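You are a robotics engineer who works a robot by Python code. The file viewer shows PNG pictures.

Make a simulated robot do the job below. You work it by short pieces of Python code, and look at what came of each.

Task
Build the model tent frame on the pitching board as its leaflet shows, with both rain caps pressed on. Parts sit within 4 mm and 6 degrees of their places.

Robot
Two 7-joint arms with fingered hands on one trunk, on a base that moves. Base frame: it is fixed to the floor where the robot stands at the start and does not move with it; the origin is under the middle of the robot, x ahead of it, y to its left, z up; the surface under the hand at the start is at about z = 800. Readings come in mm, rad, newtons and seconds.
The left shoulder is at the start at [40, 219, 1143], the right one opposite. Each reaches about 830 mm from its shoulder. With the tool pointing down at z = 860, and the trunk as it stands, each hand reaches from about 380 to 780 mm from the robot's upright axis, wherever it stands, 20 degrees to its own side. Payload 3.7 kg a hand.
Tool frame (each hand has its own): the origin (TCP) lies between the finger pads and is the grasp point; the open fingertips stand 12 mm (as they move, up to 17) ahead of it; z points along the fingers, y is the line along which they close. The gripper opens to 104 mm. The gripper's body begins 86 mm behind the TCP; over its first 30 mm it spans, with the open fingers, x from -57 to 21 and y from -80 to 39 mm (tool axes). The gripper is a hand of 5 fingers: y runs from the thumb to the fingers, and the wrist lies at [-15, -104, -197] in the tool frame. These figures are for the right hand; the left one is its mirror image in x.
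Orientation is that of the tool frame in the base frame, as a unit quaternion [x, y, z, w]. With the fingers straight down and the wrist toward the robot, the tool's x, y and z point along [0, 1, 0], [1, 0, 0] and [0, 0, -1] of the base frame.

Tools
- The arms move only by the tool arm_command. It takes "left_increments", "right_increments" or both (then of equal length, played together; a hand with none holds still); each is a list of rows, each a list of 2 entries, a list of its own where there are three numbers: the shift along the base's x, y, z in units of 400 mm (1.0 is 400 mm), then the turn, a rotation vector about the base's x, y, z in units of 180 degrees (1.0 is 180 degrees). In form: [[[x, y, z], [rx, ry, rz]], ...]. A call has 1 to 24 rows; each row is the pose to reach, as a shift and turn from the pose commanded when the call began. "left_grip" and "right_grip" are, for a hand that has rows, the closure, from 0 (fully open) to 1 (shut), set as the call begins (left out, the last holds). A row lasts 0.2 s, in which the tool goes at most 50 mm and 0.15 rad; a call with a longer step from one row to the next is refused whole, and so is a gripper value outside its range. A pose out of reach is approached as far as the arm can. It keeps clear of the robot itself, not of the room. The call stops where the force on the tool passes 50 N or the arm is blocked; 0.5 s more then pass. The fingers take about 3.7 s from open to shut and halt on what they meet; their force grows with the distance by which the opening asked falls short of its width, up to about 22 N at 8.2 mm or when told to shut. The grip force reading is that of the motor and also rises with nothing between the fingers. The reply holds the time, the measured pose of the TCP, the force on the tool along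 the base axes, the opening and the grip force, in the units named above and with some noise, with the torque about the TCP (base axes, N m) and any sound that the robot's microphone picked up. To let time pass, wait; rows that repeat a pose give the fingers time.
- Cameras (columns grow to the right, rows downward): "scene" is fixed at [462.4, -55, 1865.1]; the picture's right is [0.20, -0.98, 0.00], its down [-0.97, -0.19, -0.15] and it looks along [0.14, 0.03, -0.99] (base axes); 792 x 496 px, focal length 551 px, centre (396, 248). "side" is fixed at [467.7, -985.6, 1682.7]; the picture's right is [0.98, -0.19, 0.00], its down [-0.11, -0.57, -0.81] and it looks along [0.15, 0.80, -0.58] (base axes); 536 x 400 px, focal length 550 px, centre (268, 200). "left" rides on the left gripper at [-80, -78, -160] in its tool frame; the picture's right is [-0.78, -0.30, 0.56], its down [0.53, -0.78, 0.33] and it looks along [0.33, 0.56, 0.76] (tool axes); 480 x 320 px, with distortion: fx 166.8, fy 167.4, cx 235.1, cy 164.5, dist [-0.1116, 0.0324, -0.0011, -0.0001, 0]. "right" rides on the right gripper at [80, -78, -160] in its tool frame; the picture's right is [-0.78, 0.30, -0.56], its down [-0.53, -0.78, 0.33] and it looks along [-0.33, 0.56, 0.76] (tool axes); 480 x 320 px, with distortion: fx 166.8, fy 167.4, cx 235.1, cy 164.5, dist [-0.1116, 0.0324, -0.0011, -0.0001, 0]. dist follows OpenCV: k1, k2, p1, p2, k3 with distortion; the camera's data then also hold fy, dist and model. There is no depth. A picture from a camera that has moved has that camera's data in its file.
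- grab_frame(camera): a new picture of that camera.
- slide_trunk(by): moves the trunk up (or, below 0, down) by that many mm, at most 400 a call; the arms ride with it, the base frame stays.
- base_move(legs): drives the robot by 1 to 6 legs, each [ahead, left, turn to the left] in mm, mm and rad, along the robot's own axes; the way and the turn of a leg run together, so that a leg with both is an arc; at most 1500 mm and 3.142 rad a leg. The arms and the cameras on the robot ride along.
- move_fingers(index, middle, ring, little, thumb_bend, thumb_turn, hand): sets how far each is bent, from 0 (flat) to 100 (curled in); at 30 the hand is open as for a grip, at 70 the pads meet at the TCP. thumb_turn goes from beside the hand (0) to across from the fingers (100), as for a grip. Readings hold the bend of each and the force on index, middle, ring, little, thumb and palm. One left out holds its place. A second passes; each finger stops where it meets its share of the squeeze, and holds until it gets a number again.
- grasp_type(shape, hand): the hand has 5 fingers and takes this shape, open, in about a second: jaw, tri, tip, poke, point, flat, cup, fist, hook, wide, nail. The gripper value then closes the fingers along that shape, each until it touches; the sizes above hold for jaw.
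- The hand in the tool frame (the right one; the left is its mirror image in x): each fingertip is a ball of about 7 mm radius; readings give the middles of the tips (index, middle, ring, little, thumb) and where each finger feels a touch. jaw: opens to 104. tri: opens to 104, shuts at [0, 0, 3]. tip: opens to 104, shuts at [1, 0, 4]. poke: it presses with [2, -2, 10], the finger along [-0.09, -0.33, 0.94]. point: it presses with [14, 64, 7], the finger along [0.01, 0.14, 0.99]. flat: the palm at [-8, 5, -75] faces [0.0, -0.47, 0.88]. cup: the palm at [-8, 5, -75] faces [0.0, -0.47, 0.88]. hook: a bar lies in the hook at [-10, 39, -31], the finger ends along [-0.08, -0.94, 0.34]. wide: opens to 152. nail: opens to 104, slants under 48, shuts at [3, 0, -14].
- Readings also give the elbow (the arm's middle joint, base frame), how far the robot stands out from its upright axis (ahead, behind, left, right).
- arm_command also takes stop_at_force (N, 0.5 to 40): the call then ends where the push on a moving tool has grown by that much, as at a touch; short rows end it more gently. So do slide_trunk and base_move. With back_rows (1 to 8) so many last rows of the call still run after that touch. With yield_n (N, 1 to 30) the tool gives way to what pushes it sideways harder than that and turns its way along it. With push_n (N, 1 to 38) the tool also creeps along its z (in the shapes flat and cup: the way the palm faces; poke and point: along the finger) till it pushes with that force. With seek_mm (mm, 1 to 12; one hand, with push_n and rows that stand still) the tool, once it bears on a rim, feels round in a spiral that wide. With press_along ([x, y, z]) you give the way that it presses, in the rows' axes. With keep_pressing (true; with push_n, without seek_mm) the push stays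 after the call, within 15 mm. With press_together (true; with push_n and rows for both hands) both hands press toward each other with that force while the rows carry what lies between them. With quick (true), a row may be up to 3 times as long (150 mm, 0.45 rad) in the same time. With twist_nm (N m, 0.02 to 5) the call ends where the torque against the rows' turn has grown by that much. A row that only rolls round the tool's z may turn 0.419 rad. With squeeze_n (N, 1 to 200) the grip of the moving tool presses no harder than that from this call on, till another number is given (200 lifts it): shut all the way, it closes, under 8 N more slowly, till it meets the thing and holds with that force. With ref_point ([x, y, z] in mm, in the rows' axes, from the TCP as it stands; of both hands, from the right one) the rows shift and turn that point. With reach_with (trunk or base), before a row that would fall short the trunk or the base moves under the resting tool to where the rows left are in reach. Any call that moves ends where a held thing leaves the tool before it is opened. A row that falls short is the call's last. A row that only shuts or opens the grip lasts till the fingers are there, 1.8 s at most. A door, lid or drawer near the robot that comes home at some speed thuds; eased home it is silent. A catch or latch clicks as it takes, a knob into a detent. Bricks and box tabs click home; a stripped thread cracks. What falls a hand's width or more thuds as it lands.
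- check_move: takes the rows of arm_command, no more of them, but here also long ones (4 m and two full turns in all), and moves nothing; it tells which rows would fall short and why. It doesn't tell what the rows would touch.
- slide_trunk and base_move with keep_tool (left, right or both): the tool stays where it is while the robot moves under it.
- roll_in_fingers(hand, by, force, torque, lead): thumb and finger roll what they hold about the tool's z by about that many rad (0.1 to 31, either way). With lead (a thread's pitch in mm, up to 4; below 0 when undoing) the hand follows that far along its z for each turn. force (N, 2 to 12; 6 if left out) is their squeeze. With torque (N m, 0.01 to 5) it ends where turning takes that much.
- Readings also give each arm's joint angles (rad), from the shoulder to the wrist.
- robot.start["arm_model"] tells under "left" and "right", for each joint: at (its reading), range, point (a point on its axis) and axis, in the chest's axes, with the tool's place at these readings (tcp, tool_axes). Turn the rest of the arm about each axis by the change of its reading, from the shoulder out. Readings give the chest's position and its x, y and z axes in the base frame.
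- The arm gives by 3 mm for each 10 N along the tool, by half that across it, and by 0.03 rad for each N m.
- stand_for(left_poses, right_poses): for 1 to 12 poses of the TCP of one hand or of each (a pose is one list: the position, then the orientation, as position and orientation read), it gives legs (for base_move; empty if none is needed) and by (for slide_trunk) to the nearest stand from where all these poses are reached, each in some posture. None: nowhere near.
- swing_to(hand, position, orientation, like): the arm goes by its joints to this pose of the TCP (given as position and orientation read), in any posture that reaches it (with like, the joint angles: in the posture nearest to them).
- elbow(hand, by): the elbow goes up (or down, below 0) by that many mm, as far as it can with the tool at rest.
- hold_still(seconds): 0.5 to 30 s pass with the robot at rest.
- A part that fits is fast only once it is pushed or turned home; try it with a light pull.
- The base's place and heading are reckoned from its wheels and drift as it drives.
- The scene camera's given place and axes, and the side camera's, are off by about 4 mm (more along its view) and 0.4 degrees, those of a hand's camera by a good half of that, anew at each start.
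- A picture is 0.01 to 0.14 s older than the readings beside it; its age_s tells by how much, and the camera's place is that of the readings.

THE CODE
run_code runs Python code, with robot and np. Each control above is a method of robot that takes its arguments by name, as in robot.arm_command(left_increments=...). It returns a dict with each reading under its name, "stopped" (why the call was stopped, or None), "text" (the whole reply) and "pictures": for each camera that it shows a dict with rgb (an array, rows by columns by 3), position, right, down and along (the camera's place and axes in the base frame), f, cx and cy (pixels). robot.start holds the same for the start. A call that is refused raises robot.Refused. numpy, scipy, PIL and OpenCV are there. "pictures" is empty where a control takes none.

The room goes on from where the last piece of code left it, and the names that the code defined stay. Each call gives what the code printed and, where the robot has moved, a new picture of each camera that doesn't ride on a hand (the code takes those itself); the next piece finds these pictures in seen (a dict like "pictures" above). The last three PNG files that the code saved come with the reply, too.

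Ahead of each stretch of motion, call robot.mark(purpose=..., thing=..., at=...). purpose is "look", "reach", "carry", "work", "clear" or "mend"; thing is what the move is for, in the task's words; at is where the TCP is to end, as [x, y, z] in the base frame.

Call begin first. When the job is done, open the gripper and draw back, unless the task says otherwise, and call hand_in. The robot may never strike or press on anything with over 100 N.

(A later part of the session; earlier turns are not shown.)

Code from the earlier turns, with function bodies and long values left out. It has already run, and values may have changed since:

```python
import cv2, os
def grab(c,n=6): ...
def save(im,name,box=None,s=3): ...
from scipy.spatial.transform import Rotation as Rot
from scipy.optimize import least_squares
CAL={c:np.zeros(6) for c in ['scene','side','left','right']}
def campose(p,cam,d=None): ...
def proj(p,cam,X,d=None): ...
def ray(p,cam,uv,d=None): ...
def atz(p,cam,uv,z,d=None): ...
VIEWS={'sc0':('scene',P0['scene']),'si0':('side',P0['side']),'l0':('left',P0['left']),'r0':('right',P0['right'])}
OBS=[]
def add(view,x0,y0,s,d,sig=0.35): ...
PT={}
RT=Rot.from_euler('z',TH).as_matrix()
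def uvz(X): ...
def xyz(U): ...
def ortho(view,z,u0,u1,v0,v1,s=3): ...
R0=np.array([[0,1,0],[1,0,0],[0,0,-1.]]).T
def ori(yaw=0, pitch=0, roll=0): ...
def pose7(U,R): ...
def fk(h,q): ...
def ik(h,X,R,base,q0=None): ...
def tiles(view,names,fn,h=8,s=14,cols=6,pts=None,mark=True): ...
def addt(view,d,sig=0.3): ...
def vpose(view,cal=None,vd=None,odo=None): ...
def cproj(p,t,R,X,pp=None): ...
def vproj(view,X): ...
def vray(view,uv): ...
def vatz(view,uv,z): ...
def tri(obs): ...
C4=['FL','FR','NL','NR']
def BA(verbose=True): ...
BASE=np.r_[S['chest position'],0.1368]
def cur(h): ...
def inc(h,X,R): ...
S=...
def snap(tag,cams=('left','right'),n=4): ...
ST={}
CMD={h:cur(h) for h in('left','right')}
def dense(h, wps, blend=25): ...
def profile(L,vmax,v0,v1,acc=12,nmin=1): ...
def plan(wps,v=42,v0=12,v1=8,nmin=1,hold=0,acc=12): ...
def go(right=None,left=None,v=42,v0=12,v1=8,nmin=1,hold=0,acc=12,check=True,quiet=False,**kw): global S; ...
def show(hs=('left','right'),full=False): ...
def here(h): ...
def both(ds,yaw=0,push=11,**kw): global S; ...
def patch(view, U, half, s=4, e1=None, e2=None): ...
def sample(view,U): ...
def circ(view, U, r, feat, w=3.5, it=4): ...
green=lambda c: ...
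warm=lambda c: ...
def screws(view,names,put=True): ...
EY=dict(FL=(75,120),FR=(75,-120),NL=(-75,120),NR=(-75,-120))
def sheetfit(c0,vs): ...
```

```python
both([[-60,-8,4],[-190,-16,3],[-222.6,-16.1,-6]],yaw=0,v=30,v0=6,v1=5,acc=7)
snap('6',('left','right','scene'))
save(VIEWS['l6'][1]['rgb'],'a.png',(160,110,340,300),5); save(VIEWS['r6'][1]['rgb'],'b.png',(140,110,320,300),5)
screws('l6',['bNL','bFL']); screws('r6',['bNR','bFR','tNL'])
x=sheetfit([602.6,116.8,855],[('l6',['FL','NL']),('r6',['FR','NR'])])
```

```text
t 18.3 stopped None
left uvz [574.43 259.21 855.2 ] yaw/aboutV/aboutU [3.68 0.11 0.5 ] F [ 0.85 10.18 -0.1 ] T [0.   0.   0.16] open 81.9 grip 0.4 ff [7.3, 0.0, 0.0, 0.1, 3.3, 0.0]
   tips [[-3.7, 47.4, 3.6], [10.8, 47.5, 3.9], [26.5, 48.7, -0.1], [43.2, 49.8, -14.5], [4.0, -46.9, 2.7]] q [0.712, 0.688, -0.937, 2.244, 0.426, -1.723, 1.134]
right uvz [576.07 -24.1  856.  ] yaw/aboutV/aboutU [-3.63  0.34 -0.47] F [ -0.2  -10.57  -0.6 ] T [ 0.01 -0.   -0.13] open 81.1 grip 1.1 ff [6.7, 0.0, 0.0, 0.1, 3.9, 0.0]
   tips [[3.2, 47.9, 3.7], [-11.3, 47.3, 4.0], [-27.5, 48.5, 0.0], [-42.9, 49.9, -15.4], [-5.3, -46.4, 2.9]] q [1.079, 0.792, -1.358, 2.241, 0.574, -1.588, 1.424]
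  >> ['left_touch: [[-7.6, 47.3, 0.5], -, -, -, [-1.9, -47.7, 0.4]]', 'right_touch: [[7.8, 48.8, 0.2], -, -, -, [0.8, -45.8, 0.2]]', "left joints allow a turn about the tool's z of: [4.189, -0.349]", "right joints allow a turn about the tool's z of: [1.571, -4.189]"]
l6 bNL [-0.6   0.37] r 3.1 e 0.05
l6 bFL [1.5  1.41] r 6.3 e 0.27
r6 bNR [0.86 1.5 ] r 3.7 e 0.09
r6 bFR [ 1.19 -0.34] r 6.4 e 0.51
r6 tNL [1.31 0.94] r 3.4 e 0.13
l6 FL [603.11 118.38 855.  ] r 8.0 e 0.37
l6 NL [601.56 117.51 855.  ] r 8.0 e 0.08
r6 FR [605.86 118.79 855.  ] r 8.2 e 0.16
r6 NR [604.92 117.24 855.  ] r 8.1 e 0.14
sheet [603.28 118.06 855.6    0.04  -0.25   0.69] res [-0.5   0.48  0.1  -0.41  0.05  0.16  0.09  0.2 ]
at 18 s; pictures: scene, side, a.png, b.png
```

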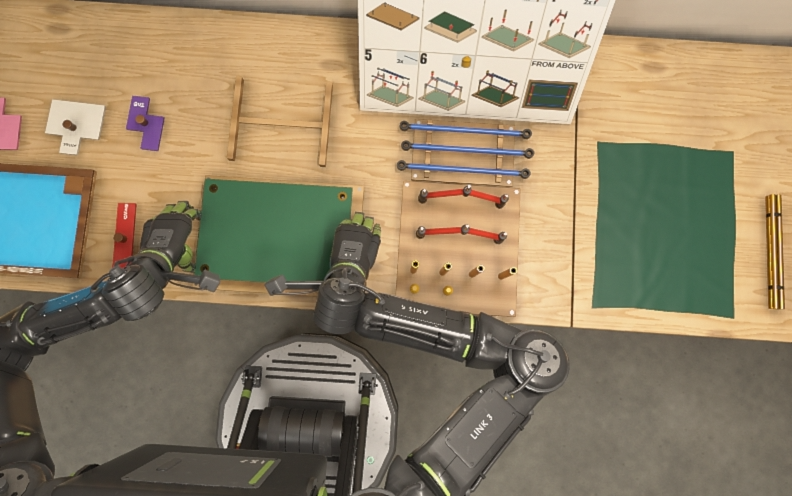

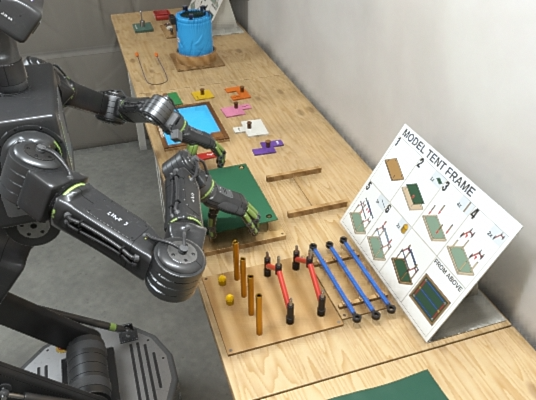

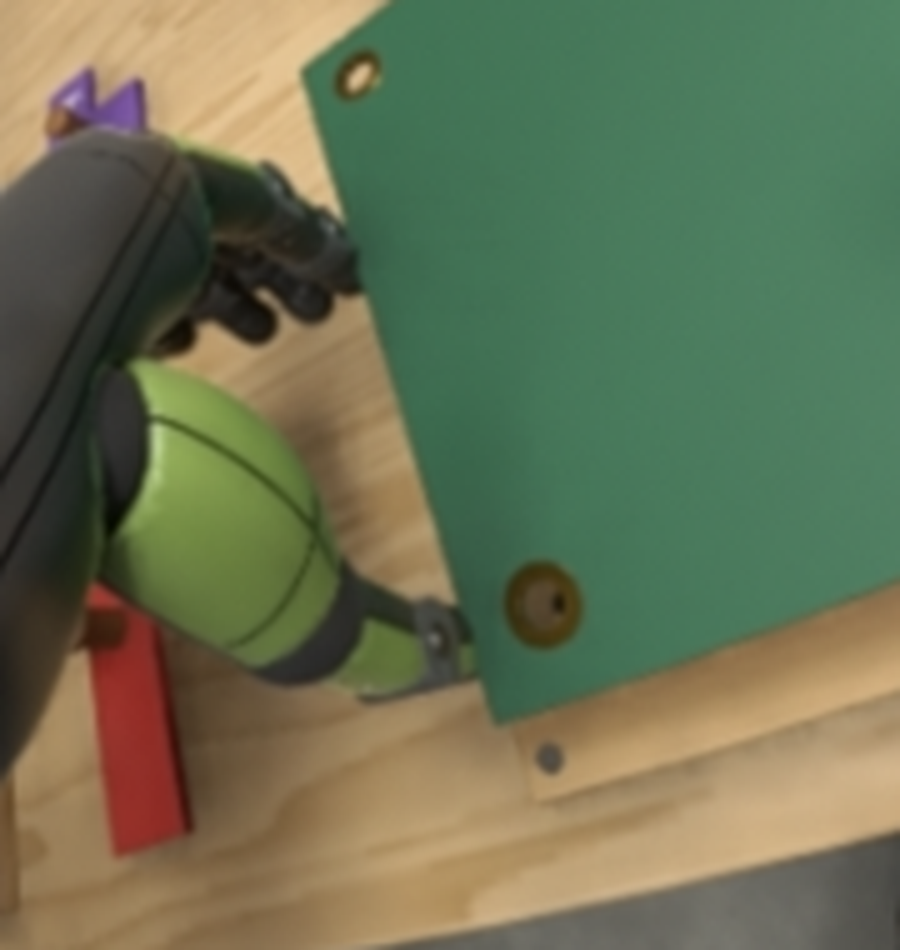

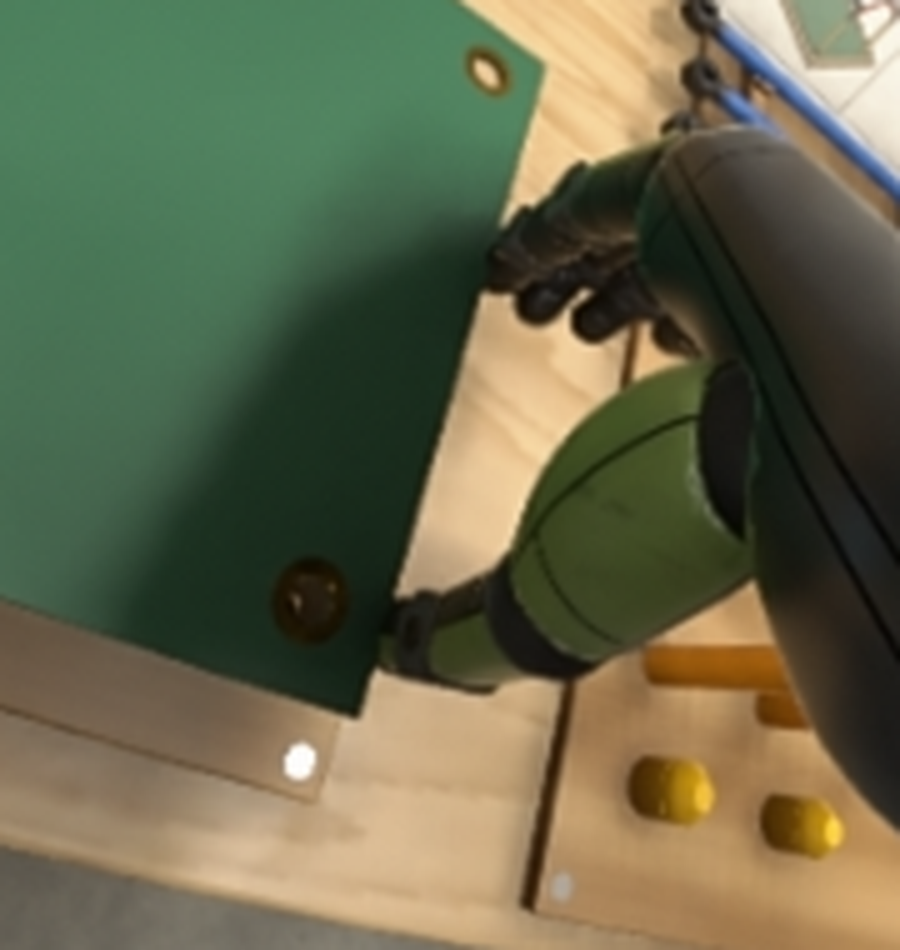

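```python
BA()
for k in sorted(PT):
    if k[0] in 'bntp': print(k,uvz(PT[k]))
BC=uvz(np.mean([PT['b'+c] for c in C4],0)); print('board centre',BC)
x=sheetfit([603.3,118,855.6],[('l6',['FL','NL']),('r6',['FR','NR']),('sc6',['FL','FR'])])
ims=[patch(v,np.r_[BC[:2]+EY[k],855.6],14,12)[0] for v,k in [('l6','NL'),('r6','NR'),('sc6','FR'),('sc6','FL')]]
save((np.hstack(ims)/255).clip(0,1)**.6*255,'a.png',None,1)
```

```text
scene [-0.55  4.3   7.18 -6.87  0.56 -2.08]
side [-2.03 -1.42  3.36  0.3  -0.68  0.34]
left [ 0.72 -0.82 -0.51  1.76  0.56 -0.44]
right [ 0.12 -1.3   0.04  1.45 -0.57  2.64]
odo [ 0.05 -1.88  0.19] pp [0.26]
sc0 rms 0.19 [0. 0. 0. 0. 0. 0.] []
si0 rms 0.27 [0. 0. 0. 0. 0. 0.] []
l0 rms 0.43 [-0.28 -0.23 -0.16  0.19 -1.41 -0.99] [('sNL', [-0.9, 0.4])]
r0 rms 0.48 [ 0.46 -0.12 -0.51  0.42  0.4   0.87] [('g2L', [0.4, -1.0]), ('g2R', [1.2, -0.0])]
l1 rms 0.22 [-0.06  0.02 -0.13  0.68  0.48  0.96] []
r1 rms 0.29 [-0.46 -0.09  0.33  0.82 -1.25 -0.63] []
sc1 rms 0.09 [0. 0. 0. 0. 0. 0.] []
r2 rms 0.16 [-0.22 -0.2   0.33  0.04  0.24  0.47] []
l3 rms 0.33 [ 0.47  0.41  0.1  -1.13  1.02  0.05] []
r3 rms 0.32 [-0.34  0.03 -0.12 -0.48 -0.65  0.54] []
l4 rms 0.04 [-0.25  0.08  0.01 -0.09 -0.3   0.27] []
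r4 rms 0.08 [-0.06  0.03 -0.28 -0.21  0.12 -0.28] []
l5 rms 0.06 [ 0.26 -0.19  0.04  0.33  0.37 -0.38] []
r5 rms 0.09 [ 0.37 -0.35  0.46  1.21  0.51 -0.29] []
l6 rms 0.03 [-0.03 -0.17  0.11  0.38 -0.09 -0.03] []
r6 rms 0.13 [ 0.27  0.64 -0.21 -1.49  0.39 -0.05] []
bFL [704.67 264.29 815.26]
bFR [704.69 -30.02 815.27]
bNL [500.46 264.26 815.25]
bNR [500.49 -30.   815.2 ]
nFL [677.77 237.13 843.65]
nFR [677.57  -3.04 843.65]
nNL [527.5  237.24 843.66]
nNR [527.32  -2.93 843.67]
p1 [ 554.23 -144.31  917.03]
p2 [ 554.38 -200.52  917.01]
p3 [ 554.62 -256.1   917.02]
p4 [ 554.62 -312.28  917.01]
tFL [ 721.59 -121.18  808.18]
tFR [ 721.6  -335.01  808.18]
tNL [ 487.51 -121.2   808.18]
tNR [ 487.51 -335.02  808.17]
board centre [602.57 117.13 815.25]
l6 FL [603.06 117.99 855.6 ] r 8.0 e 0.37
l6 NL [602.08 117.26 855.6 ] r 8.0 e 0.08
r6 FR [604.23 118.01 855.6 ] r 8.2 e 0.16
r6 NR [603.86 116.66 855.6 ] r 8.1 e 0.14
sc6 FL [602.39 118.14 855.6 ] r 7.7 e 0.10
sc6 FR [603.7  117.36 855.6 ] r 9.1 e 0.06
sheet [602.91 117.29 856.23   0.18   0.05   0.42] res [-0.13  0.09  0.04 -0.15  0.09  0.21  0.03  0.04 -0.02  0.07 -0.26 -0.09]
at 18 s; pictures: a.png
```

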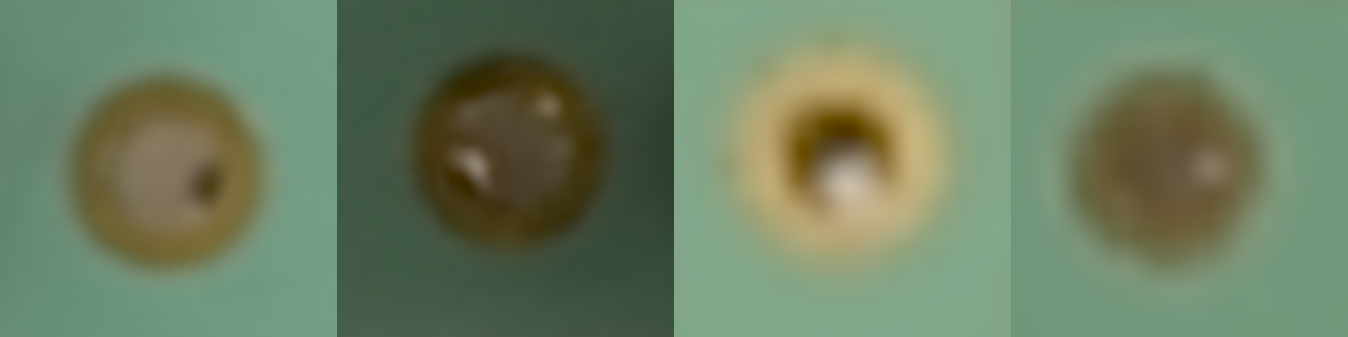

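```python
both([[-.3,-.15,-6],[-.3,-.15,-17]],yaw=-0.4,push=10,v=4,v0=4,v1=3,stop_at_force=5)
snap('7',('left','right'))
save(VIEWS['l7'][1]['rgb'],'a.png',(160,110,340,300),5); save(VIEWS['r7'][1]['rgb'],'b.png',(140,110,320,300),5)
screws('l7',['bNL']); screws('r7',['bNR','tNL'])
x=sheetfit([602.6,117,839],[('l7',['FL','NL']),('r7',['FR','NR'])])
```

```text
t 19.7 stopped None
left uvz [575.25 260.81 838.9 ] yaw/aboutV/aboutU [3.36 0.2  0.43] F [ 0.5  11.33 -1.2 ] T [-0.02 -0.01  0.17] open 81.9 grip 0.8 ff [7.2, 0.1, 0.0, 0.1, 3.3, 0.0]
   tips [[-3.7, 47.4, 3.6], [10.8, 47.5, 3.9], [26.5, 48.7, -0.1], [43.2, 49.8, -14.5], [4.0, -46.9, 2.7]] q [0.677, 0.695, -0.953, 2.224, 0.393, -1.672, 1.131]
right uvz [573.88 -25.42 838.4 ] yaw/aboutV/aboutU [-3.79  0.01 -0.32] F [ -0.36 -10.24   0.  ] T [-0.    0.07 -0.13] open 79.8 grip 0.5 ff [6.7, 0.0, 0.1, 0.0, 3.8, 0.0]
   tips [[3.2, 47.9, 3.7], [-11.0, 48.3, 4.1], [-27.5, 48.5, 0.0], [-42.9, 49.9, -15.4], [-4.5, -46.7, 3.1]] q [1.04, 0.792, -1.381, 2.227, 0.518, -1.559, 1.436]
  >> ['left_touch: [[-8.1, 48.1, 0.1], -, -, -, [-2.4, -48.4, -0.4]]', 'right_touch: [[7.2, 47.2, 0.1], -, -, -, [0.6, -48.2, -0.3]]', "left joints allow a turn about the tool's z of: [4.189, -0.524]", "right joints allow a turn about the tool's z of: [1.571, -4.189]"]
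l7 bNL [0.03 0.4 ] r 3.0 e 0.06
r7 bNR [ 0.04 -0.6 ] r 3.5 e 0.10
r7 tNL [ 0.19 -0.18] r 3.2 e 0.10
l7 FL [602.01 118.22 839.  ] r 8.1 e 0.35
l7 NL [601.63 118.59 839.  ] r 8.0 e 0.07
r7 FR [600.28 116.87 839.  ] r 8.2 e 0.45
r7 NR [601.39 116.39 839.  ] r 8.1 e 0.23
sheet [600.99 117.18 840.56   0.38   0.95   0.01] res [ 0.29 -0.31 -0.01  0.11 -0.26 -0.3   0.    0.08]
at 20 s; pictures: scene, side, a.png, b.png
```

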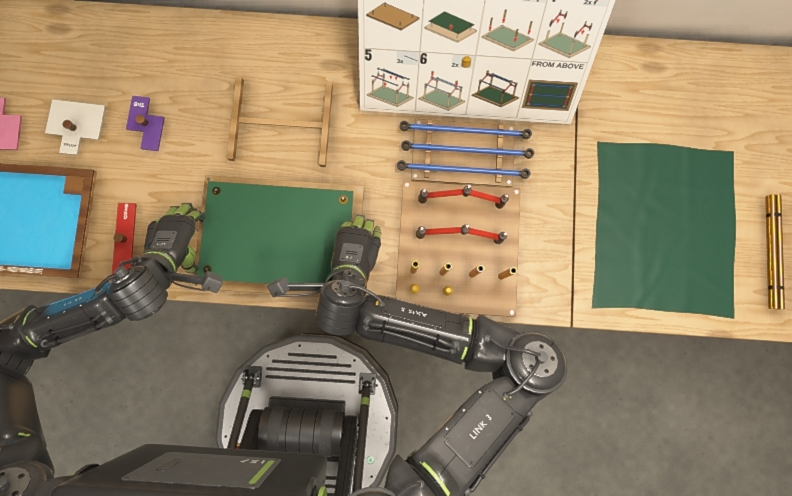

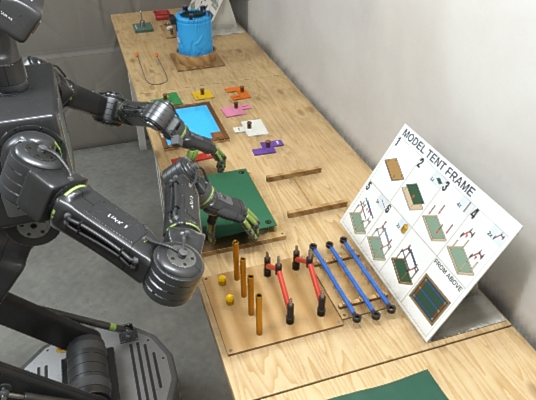

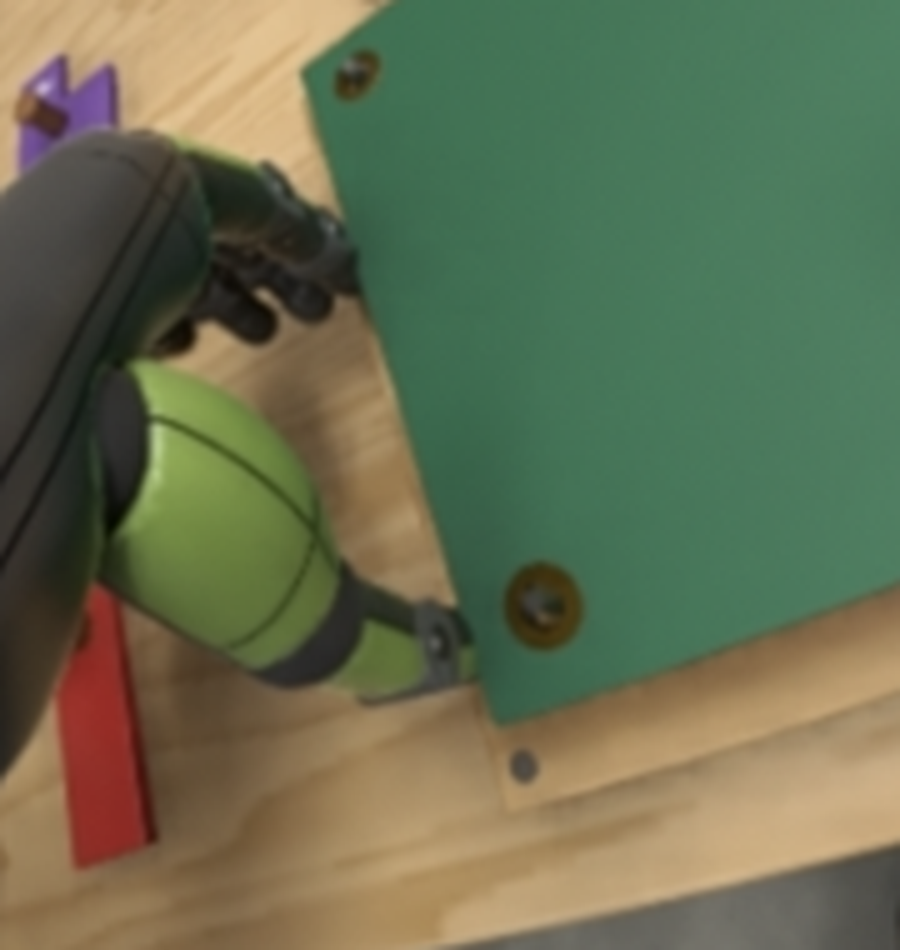

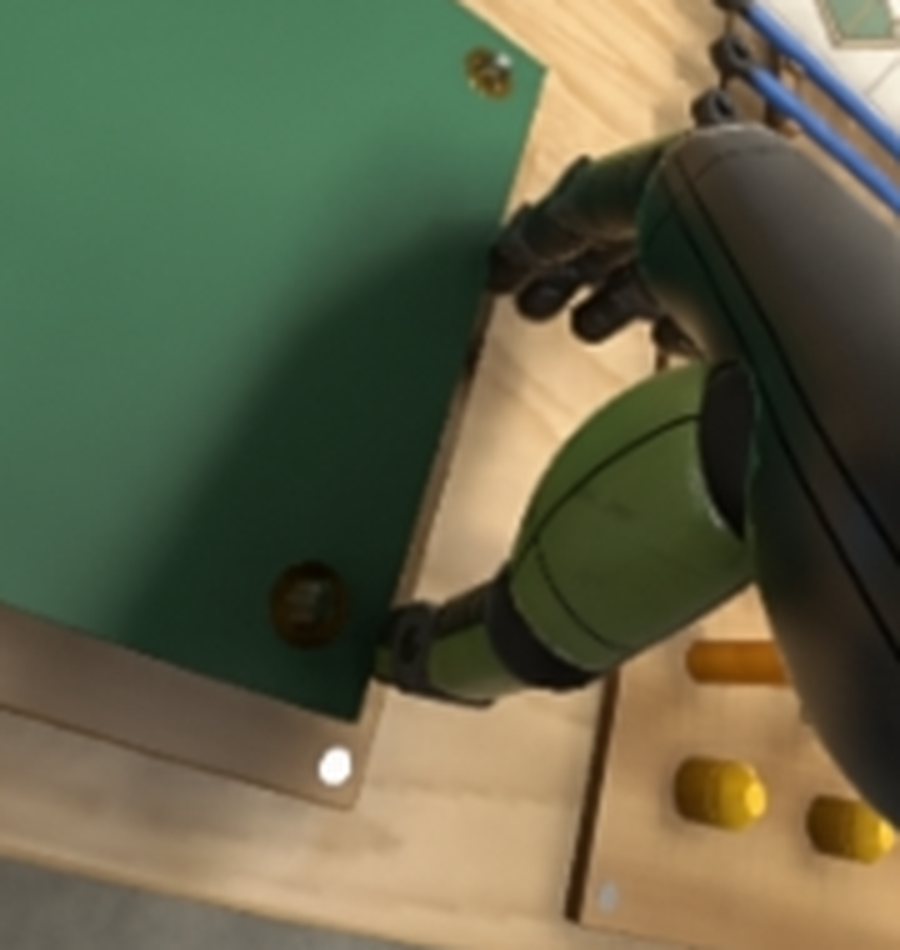

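```python
both([[.4,0,-11]],yaw=0,push=8,v=4,v0=4,v1=3,stop_at_force=5)
robot.mark(purpose='clear',thing='groundsheet',at=xyz([574,-42,850]).tolist())
go(right=[(here('right')+[0,-12,0],None,6),(here('right')+[0,-20,25],ori(-3))],left=[(here('left')+[0,12,0],None,6),(here('left')+[0,22,25],ori(3))],v=10,v0=4,v1=8,acc=3,check=False)
snap('8',('left','right'))
save(VIEWS['l8'][1]['rgb'],'a.png',(160,110,340,300),5); save(VIEWS['r8'][1]['rgb'],'b.png',(140,110,340,320),5)
screws('l8',['bNL','bFL']); screws('r8',['bNR','bFR','tNL'])
x=sheetfit([602.6,117,819],[('l8',['FL','NL']),('r8',['FR','NR'])])
```

```text
t 20.9 stopped None
left uvz [575.23 259.91 828.1 ] yaw/aboutV/aboutU [3.27 0.2  0.43] F [0.26 8.74 0.1 ] T [-0.01 -0.01  0.13] open 81.9 grip 0.2 ff [5.6, 0.0, 0.0, 0.0, 2.7, 0.0]
   tips [[-3.7, 47.4, 3.6], [10.8, 47.5, 3.9], [26.5, 48.7, -0.1], [43.2, 49.8, -14.5], [3.9, -48.5, 3.5]] q [0.656, 0.698, -0.965, 2.206, 0.37, -1.639, 1.133]
right uvz [574.92 -27.48 829.  ] yaw/aboutV/aboutU [-3.71  0.08 -0.08] F [-0.26 -8.74 -0.7 ] T [-0.04  0.02 -0.11] open 79.8 grip 0.6 ff [5.4, 0.2, 0.0, 0.0, 3.0, 0.1]
   tips [[3.2, 47.9, 3.7], [-11.0, 48.3, 4.1], [-27.5, 48.5, 0.0], [-42.9, 49.9, -15.4], [-4.2, -48.2, 2.7]] q [1.018, 0.796, -1.391, 2.211, 0.49, -1.531, 1.436]
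  >> ['left_touch: [[-7.6, 48.0, -0.1], -, -, -, [-3.0, -47.9, 0.3]]', 'right_touch: [[8.1, 47.3, -0.5], -, -, -, [1.4, -47.7, 0.3]]', "left joints allow a turn about the tool's z of: [4.189, -0.524]", "right joints allow a turn about the tool's z of: [1.571, -4.189]"]
t 22.1 stopped stopped in row 5 (right hand): the held thing left the tool; the commanded pose is now the measured one
left uvz [576.13 276.53 847.2 ] yaw/aboutV/aboutU [ 2.79  0.09 -0.07] F [-0.09  0.11  0.  ] T [0.02 0.01 0.  ] open 83.1 grip 0.1 ff [0.1, 0.1, 0.0, 0.0, 0.0, 0.0]
   tips [[-6.6, 48.8, 3.9], [11.5, 49.4, 3.3], [26.5, 48.7, -0.1], [43.2, 49.8, -14.5], [0.0, -48.8, 2.8]] q [0.668, 0.756, -0.913, 2.243, 0.442, -1.634, 1.107]
right uvz [573.4  -38.07 845.9 ] yaw/aboutV/aboutU [-2.98 -0.08  0.08] F [0.11 0.79 0.2 ] T [-0.03 -0.03 -0.04] open 81.4 grip 0.0 ff [0.1, 0.0, 0.1, 0.0, 0.0, 0.1]
   tips [[6.3, 49.0, 3.7], [-11.0, 48.3, 4.1], [-27.5, 48.5, 0.0], [-42.9, 49.9, -15.4], [-0.9, -48.7, 3.5]] q [1.04, 0.852, -1.354, 2.25, 0.545, -1.522, 1.403]
  >> ["left joints allow a turn about the tool's z of: [4.189, -0.524]", "right joints allow a turn about the tool's z of: [1.571, -4.189]", 'stopped in row 5 (right hand): the held thing left the tool; the commanded pose is now the measured one']
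l8 bNL [ 0.37 -0.29] r 3.0 e 0.06
l8 bFL [-1.38 -0.51] r 3.6 e 0.32
r8 bNR [0.84 1.03] r 3.7 e 0.08
r8 bFR [0.33 1.82] r 3.5 e 0.30
r8 tNL [1.14 1.29] r 3.3 e 0.08
l8 FL [599.93 116.71 819.  ] r 8.2 e 0.36
l8 NL [602.25 117.46 819.  ] r 8.4 e 0.92
r8 FR [601.44 118.71 819.  ] r 8.5 e 0.50
r8 NR [601.81 118.45 819.  ] r 8.8 e 0.72
sheet [602.38 118.09 816.98  -0.55  -0.05  -0.15] res [-0.2   0.21 -0.01  0.    0.3   0.28 -0.03 -0.14]
at 22 s; pictures: scene, side, a.png, b.png
```

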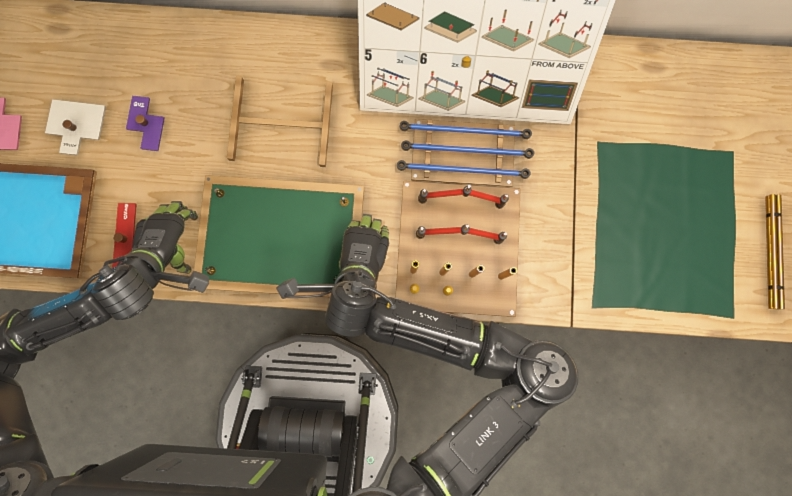

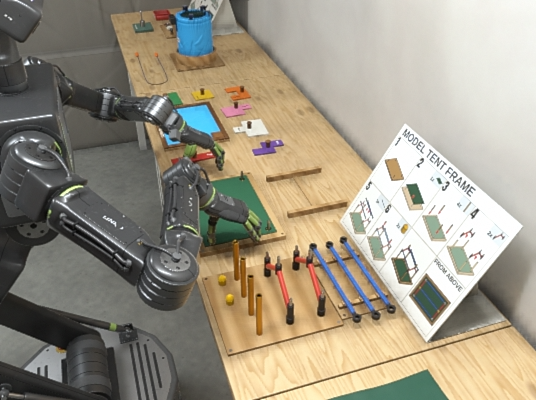

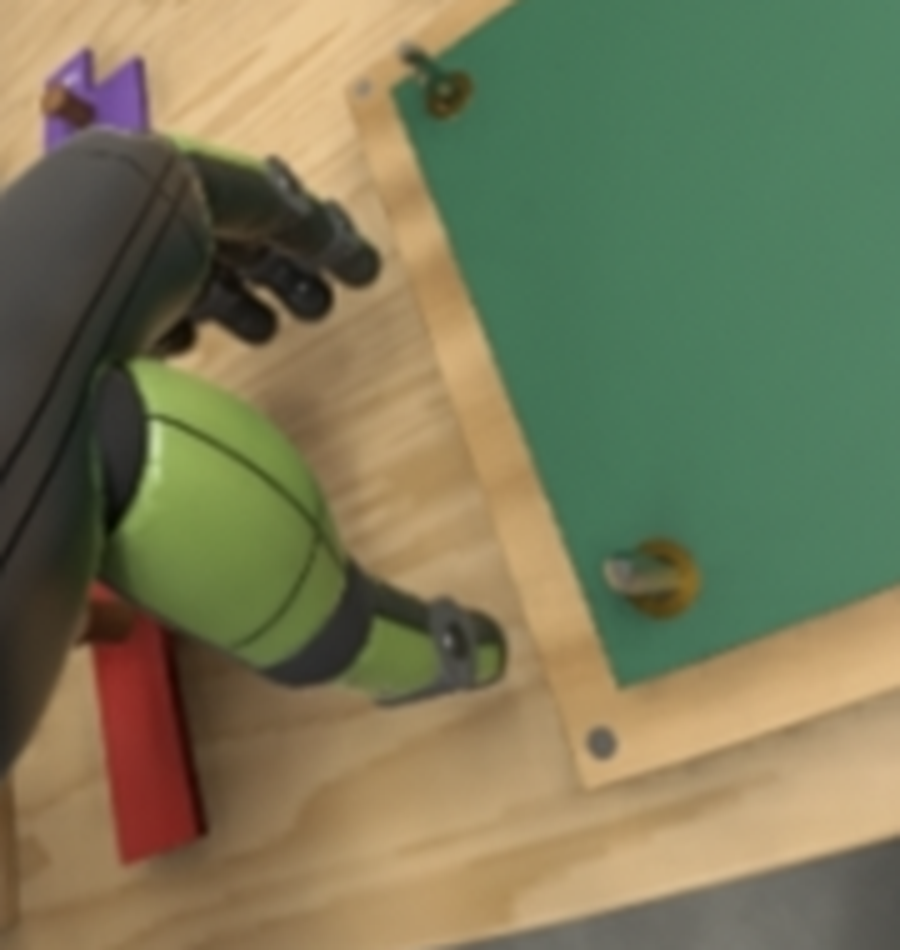

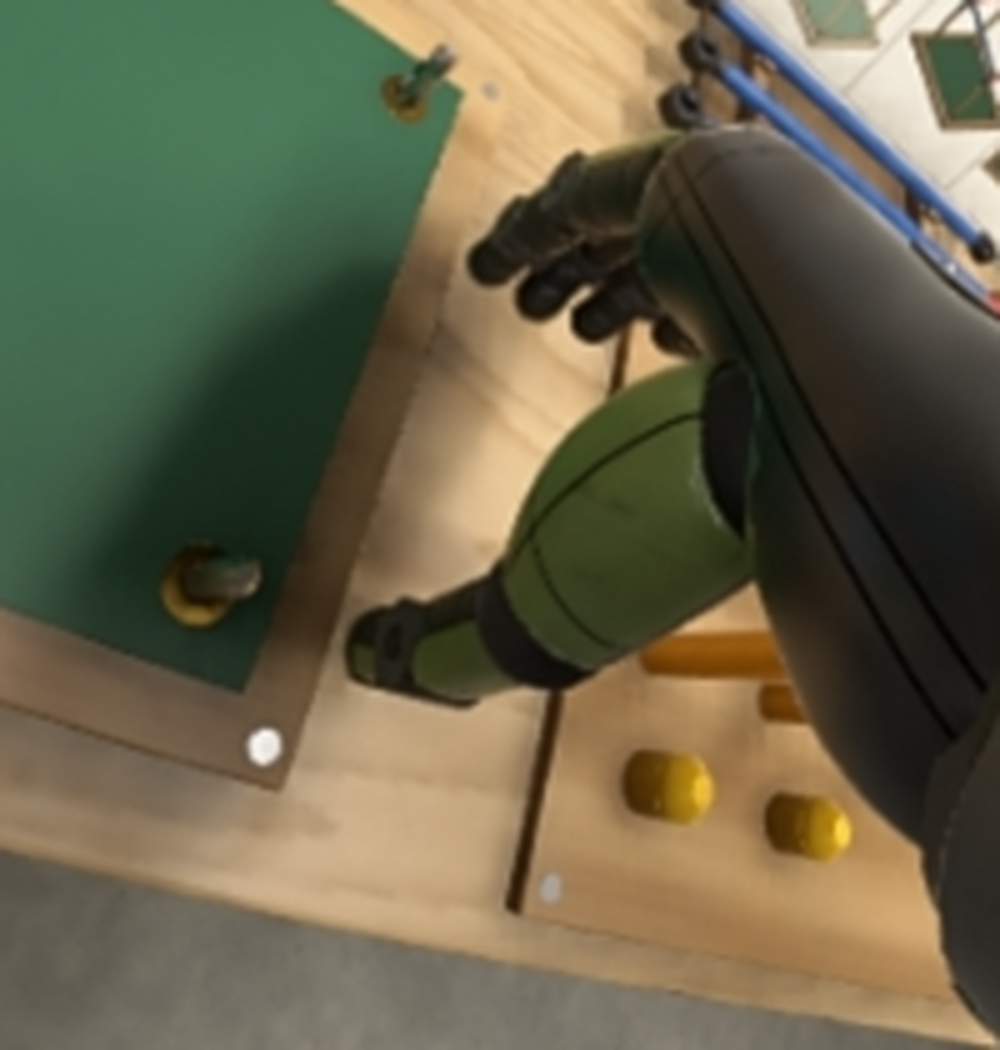

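```python
def camrel(view,h):
    s=ST[view[1:]]; p=np.array(s[h+'_position']); R=Rot.from_quat(s[h+'_orientation']).as_matrix(); t,Rc=campose(VIEWS[view][1],h,np.zeros(6)); return R.T@(t-p),R.T@Rc
for v in ['l3','l4','l5','l6','l7','l8']: print(camrel(v,'left')[0],camrel('r'+v[1:],'right')[0])
CT={h:np.mean([camrel(h[0]+t,h)[0] for t in '345678'],0) for h in('left','right')}
CR={h:Rot.from_matrix([camrel(h[0]+t,h)[1] for t in '345678']).mean().as_matrix() for h in('left','right')}
pts=[[527,237,845],[678,237,845],[527,-3,845],[678,-3,845],[527,237,927],[678,237,927],[527,-3,927],[678,-3,927],[527,237,985],[527,-3,985],[603,237,1035],[603,-3,1035]]
for U,y,pt in [([620,420,900],-70,0),([620,420,950],-70,0),([640,400,960],-85,25),([660,390,990],-90,35)]:
    R=ori(y,pt); t=xyz(U)+R@CT['left']; print(U,y,pt,'cam',uvz(t))
    print(cproj(VIEWS['l8'][1],t,R@CR['left'],xyz(pts)).round().tolist())
    q,e,el=ik('left',xyz(U),R,BASE); print(q,e,uvz(el))
```

```text
[ -81.3   -76.46 -160.6 ] [  80.03  -78.75 -160.69]
[ -80.92  -79.03 -159.78] [  79.95  -77.47 -158.41]
[ -79.17  -77.93 -162.29] [  80.1   -78.17 -160.73]
[ -80.12  -78.28 -161.25] [  80.38  -79.08 -160.8 ]
[ -80.83  -78.79 -160.33] [  79.79  -78.44 -159.74]
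[ -80.83  -78.97 -158.08] [  80.82  -77.22 -160.2 ]
[620, 420, 900] -70 0 cam [ 517.57  465.98 1060.39]
[[302.0, 82.0], [227.0, 116.0], [280.0, 13.0], [228.0, 48.0], [285.0, 37.0], [199.0, 90.0], [266.0, -30.0], [208.0, 21.0], [266.0, -14.0], [252.0, -81.0], [177.0, -12.0], [197.0, -81.0]]
[ 0.79  1.03 -0.62  1.6   1.69 -1.4  -0.87] 0.004400999555446875 [ 322.55  599.57 1032.25]
[620, 420, 950] -70 0 cam [ 517.57  465.98 1110.39]
[[309.0, 101.0], [240.0, 128.0], [287.0, 32.0], [238.0, 62.0], [296.0, 67.0], [217.0, 107.0], [275.0, -2.0], [221.0, 38.0], [283.0, 31.0], [264.0, -36.0], [209.0, 32.0], [217.0, -35.0]]
[ 0.95  1.07 -0.69  1.61  1.76 -1.45 -0.81] 0.004483759071261845 [ 330.57  605.17 1059.47]
[640, 400, 960] -85 25 cam [ 547.69  531.15 1072.29]
[[319.0, 142.0], [258.0, 176.0], [291.0, 104.0], [253.0, 131.0], [301.0, 110.0], [236.0, 153.0], [278.0, 83.0], [238.0, 113.0], [285.0, 83.0], [267.0, 66.0], [230.0, 87.0], [235.0, 69.0]]
[ 0.86  0.9  -0.5   1.27  2.07 -1.59 -1.25] 0.009119271294730077 [ 355.07  575.75 1022.04]
[660, 390, 990] -90 35 cam [ 579.47  546.09 1076.5 ]
[[337.0, 165.0], [275.0, 200.0], [304.0, 132.0], [266.0, 157.0], [319.0, 133.0], [254.0, 175.0], [291.0, 112.0], [253.0, 140.0], [304.0, 108.0], [281.0, 97.0], [253.0, 111.0], [251.0, 99.0]]
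[ 1.01  0.81 -0.58  1.02  2.21 -1.7  -1.36] 0.01801291418772914 [ 389.02  555.15 1034.78]
at 22 s; pictures: none, as the robot has not moved
```

```python
def tcp_for(U,R,off): return np.array(U,float)-uvz(R@np.array(off,float))
RP=ori(15); POFF=[-2.3,0.3,0]
p1=uvz(PT['p1']); T=tcp_for([p1[0],p1[1],934],RP,POFF)
robot.mark(purpose='reach',thing='pole',at=xyz([T[0],T[1],903]).tolist())
go(right=[([570,-45,950],ori(2),45),([T[0],T[1],955],RP,20),(T,RP)],left=[([585,300,900],ori(-10),50),([620,430,990],ori(-70,15))],right_grip=0.62)
snap('9',('left','right'))
save(VIEWS['l9'][1]['rgb'],'a.png',None,3); save(VIEWS['r9'][1]['rgb'],'b.png',(140,110,340,320),6)
screws('l9',['bNL','bFL','bNR','bFR']); screws('r9',['bNR','bFR','tNL','tFL','tNR'])
```

```text
t 25.2 stopped None
left uvz [619.41 429.25 988.6 ] yaw/aboutV/aboutU [-70.04 -15.    -0.13] F [-0.02 -0.91  0.5 ] T [-0.02 -0.04  0.  ] open 83.1 grip 0.0 ff [0.1, 0.0, 0.1, 0.0, 0.0, 0.0]
   tips [[-6.6, 48.8, 3.9], [11.5, 49.4, 3.3], [26.5, 48.7, -0.1], [43.2, 49.8, -14.5], [0.0, -48.8, 2.8]] q [0.819, 1.114, -0.48, 1.555, 1.986, -1.408, -0.937]
right uvz [ 553.67 -142.07  934.6 ] yaw/aboutV/aboutU [14.83 -0.06 -0.1 ] F [-0.22 -0.17  0.4 ] T [-0.01 -0.01 -0.02] open 40.4 grip 0.1 ff [0.0, 0.0, 0.0, 0.0, 0.0, 0.0]
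   tips [[5.9, 27.7, 3.3], [-10.9, 26.5, 3.4], [-26.9, 28.5, -0.2], [-42.9, 29.1, -12.4], [-0.3, -26.8, 3.3]] q [1.133, 1.356, -1.136, 2.334, 1.068, -1.15, 0.778]
  >> ["left joints allow a turn about the tool's z of: [2.094, -3.665]", "right joints allow a turn about the tool's z of: [2.094, -3.665]"]
l9 bNL [0.07 0.24] r 3.8 e 0.19
l9 bFL [-0.26  0.07] r 4.2 e 0.24
l9 bNR [-0.98  1.11] r 3.7 e 0.39
l9 bFR [-6.72  3.46] r 4.4 e 0.23
r9 bNR [-0.72 -0.72] r 3.2 e 0.04
r9 bFR [-1.28 -0.43] r 3.8 e 0.25
r9 tNL [-0.54 -0.46] r 3.5 e 0.07
r9 tFL [-1.43  0.17] r 4.0 e 0.24
r9 tNR [-0.55 -0.35] r 3.3 e 0.32
at 25 s; pictures: scene, side, a.png, b.png
```

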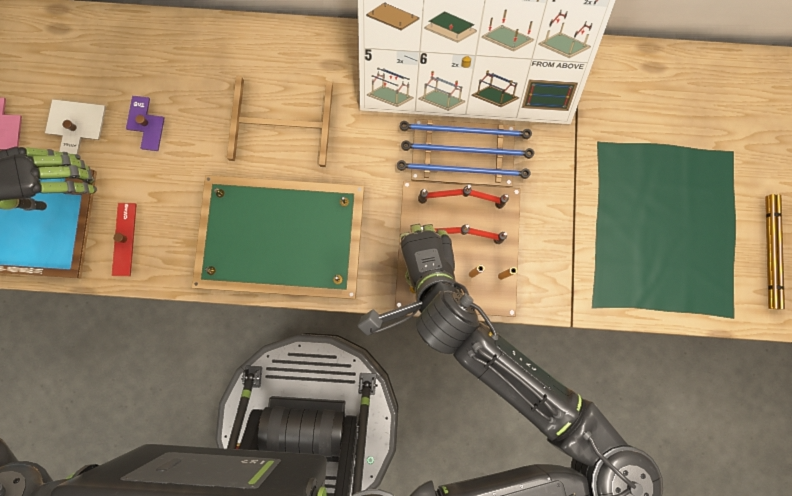

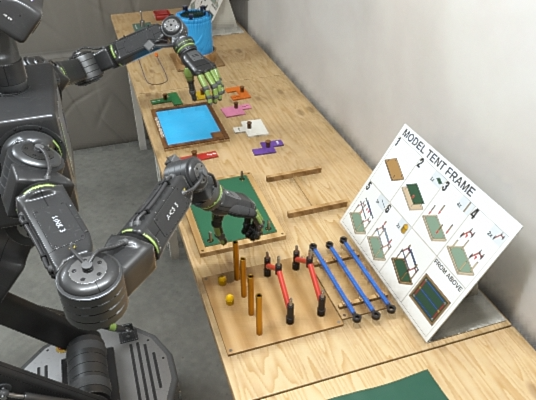

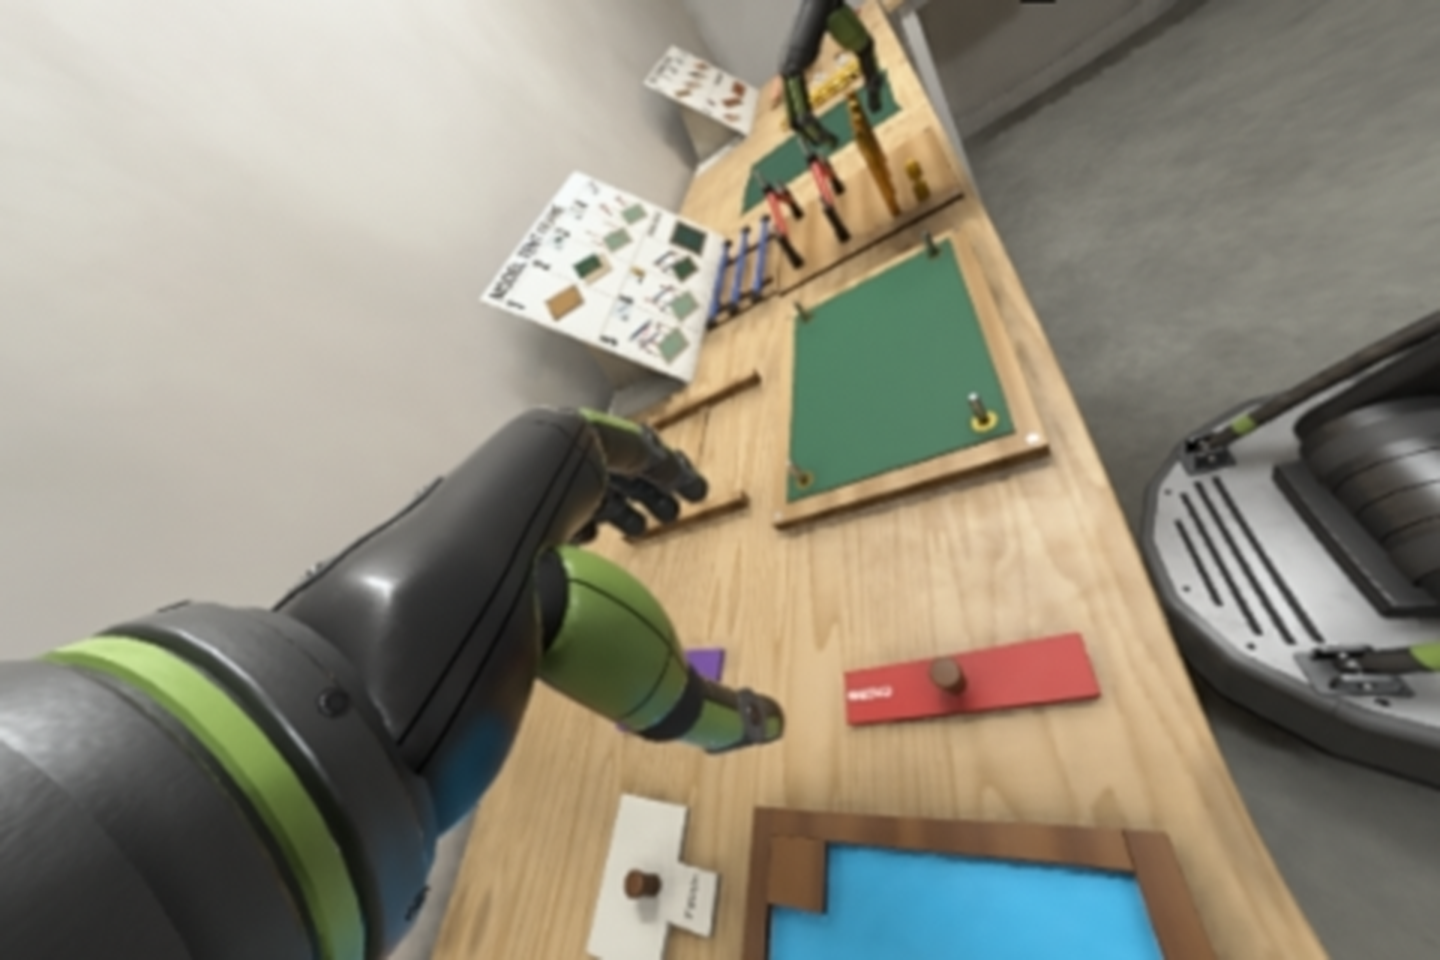

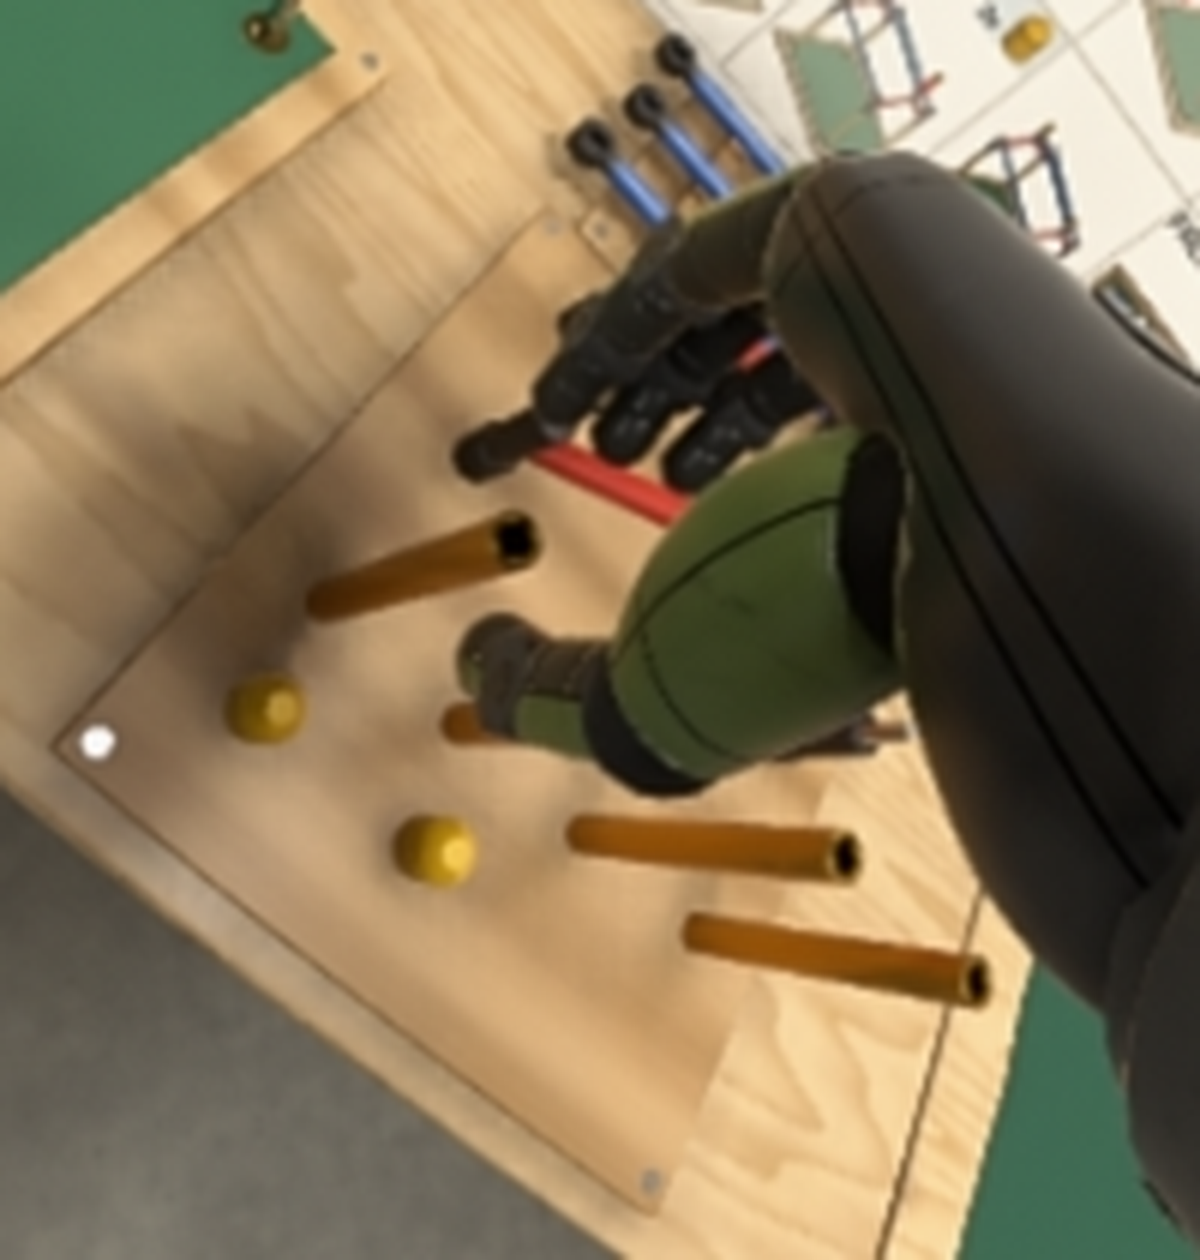

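```python
OBS[:]=[o for o in OBS if not(o[0]=='l9' and o[1] in('bFR','bNR'))]
add('r9',140,110,6,dict(p1=(516,538),p3=(845,857),p4=(977,980),kNL=(602,231)))
add('l9',0,0,3,dict(lTL=(479,299,.6),lTR=(576,169,.6),lBL=(689,384,.7)))
BA()
for k in sorted(PT):
    if k[0] in 'bntpg': print(k,uvz(PT[k]))
def tcp_true(view,h='right'):
    t,R=vpose(view); d=CAL[h]; Rn=R@Rot.from_rotvec(d[3:]).as_matrix().T; tn=t-Rn@d[:3]
    Rt=Rn@CR[h].T; return tn-Rt@CT[h],Rt
CT['right']=np.array([80,-78,-160.]); CT['left']=np.array([-80,-78,-160.])
for t in '3456789':
    p,R=tcp_true('r'+t); print(t,uvz(p),uvz(ST[t]['right_position']))
p,R=tcp_true('r9'); print('cmd',here('right'),'pole in tool',R.T@(PT['p1']-p))
```

```text
scene [-0.33  4.72  6.9  -6.48  0.62 -1.97]
side [-2.27 -1.15  2.99  0.36 -0.43  0.2 ]
left [ 0.86 -0.97 -0.95  2.32 -0.36 -0.67]
right [ 0.2  -1.11 -0.03  1.93 -0.01  3.43]
odo [ 0.01 -1.84  0.13] pp [0.19]
sc0 rms 0.19 [0. 0. 0. 0. 0. 0.] []
si0 rms 0.27 [0. 0. 0. 0. 0. 0.] []
l0 rms 0.43 [-0.2  -0.21 -0.01  0.05 -1.23 -0.83] [('sNL', [-0.9, 0.4])]
r0 rms 0.47 [ 0.39 -0.07 -0.47  0.34  0.18  0.53] [('g2L', [0.4, -1.0]), ('g2R', [1.2, -0.0])]
l1 rms 0.23 [-0.05  0.08 -0.09  0.62  0.5   1.22] []
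r1 rms 0.28 [-0.5  -0.04  0.32  0.88 -1.62 -1.06] []
sc1 rms 0.09 [0. 0. 0. 0. 0. 0.] []
r2 rms 0.16 [-0.28 -0.19  0.33  0.08  0.04  0.29] []
l3 rms 0.36 [ 0.44  0.39  0.2  -1.12  1.04  0.18] []
r3 rms 0.34 [-0.35 -0.01 -0.06 -0.27 -0.74  0.39] []
l4 rms 0.04 [-0.27  0.03  0.06  0.03 -0.34  0.27] []
r4 rms 0.08 [-0.07 -0.05 -0.22  0.02  0.11 -0.3 ] []
l5 rms 0.05 [ 0.23 -0.21  0.06  0.39  0.33 -0.37] []
r5 rms 0.09 [ 0.35 -0.4   0.49  1.42  0.48 -0.29] []
l6 rms 0.04 [-0.03 -0.2   0.13  0.47 -0.1  -0.04] []
r6 rms 0.15 [ 0.26  0.62 -0.13 -1.24  0.3  -0.06] []
l7 rms 0.04 [ 0.23 -0.1   0.02  0.17  0.35 -0.24] []
r7 rms 0.12 [-0.29 -0.19 -0.1   0.01 -0.22  0.25] []
l8 rms 0.13 [-0.22  0.07 -0.48  0.09 -0.53 -0.05] []
r8 rms 0.09 [ 0.49  0.72 -0.11 -1.72  1.16  0.31] []
l9 rms 0.50 [-0.02  0.07  0.01 -0.2  -0.15 -0.24] [('lBL', [0.8, -0.6])]
r9 rms 0.17 [ 0.02 -0.32 -0.03  0.83  0.18  0.66] []
bFL [704.63 264.19 815.07]
bFR [704.69 -30.28 815.1 ]
bNL [500.46 264.16 815.1 ]
bNR [500.48 -30.32 815.05]
g1L [ 624.25 -153.75  876.51]
g1M [ 624.18 -228.94  927.02]
g1R [ 624.03 -303.35  876.51]
g2L [ 694.53 -153.4   876.51]
g2M [ 694.76 -228.44  927.  ]
g2R [ 693.91 -302.75  876.5 ]
nFL [677.79 236.97 843.6 ]
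nFR [677.58  -3.27 843.6 ]
nNL [527.48 237.09 843.61]
nNR [527.29  -3.15 843.62]
p1 [ 554.23 -144.49  917.04]
p2 [ 554.28 -200.79  917.  ]
p3 [ 554.39 -256.49  917.02]
p4 [ 554.57 -312.46  916.99]
tFL [ 721.57 -121.46  808.08]
tFR [ 721.51 -335.38  808.08]
tNL [ 487.52 -121.42  808.06]
tNR [ 487.43 -335.31  808.07]
3 [802.47 -20.73 845.42] [803.34 -21.33 845.  ]
4 [804.81  -7.89 819.73] [804.64  -7.79 821.2 ]
5 [797.35 -10.47 861.75] [796.83 -10.38 861.1 ]
6 [574.76 -24.28 857.06] [576.07 -24.1  856.  ]
7 [573.28 -25.24 838.04] [573.88 -25.42 838.4 ]
8 [573.62 -38.25 846.32] [573.4  -38.07 845.9 ]
9 [ 553.36 -142.3   934.1 ] [ 553.67 -142.07  934.6 ]
cmd [ 553.34 -142.17  934.  ] pole in tool [-2.3   0.26 17.06]
at 25 s; pictures: none, as the robot has not moved
```

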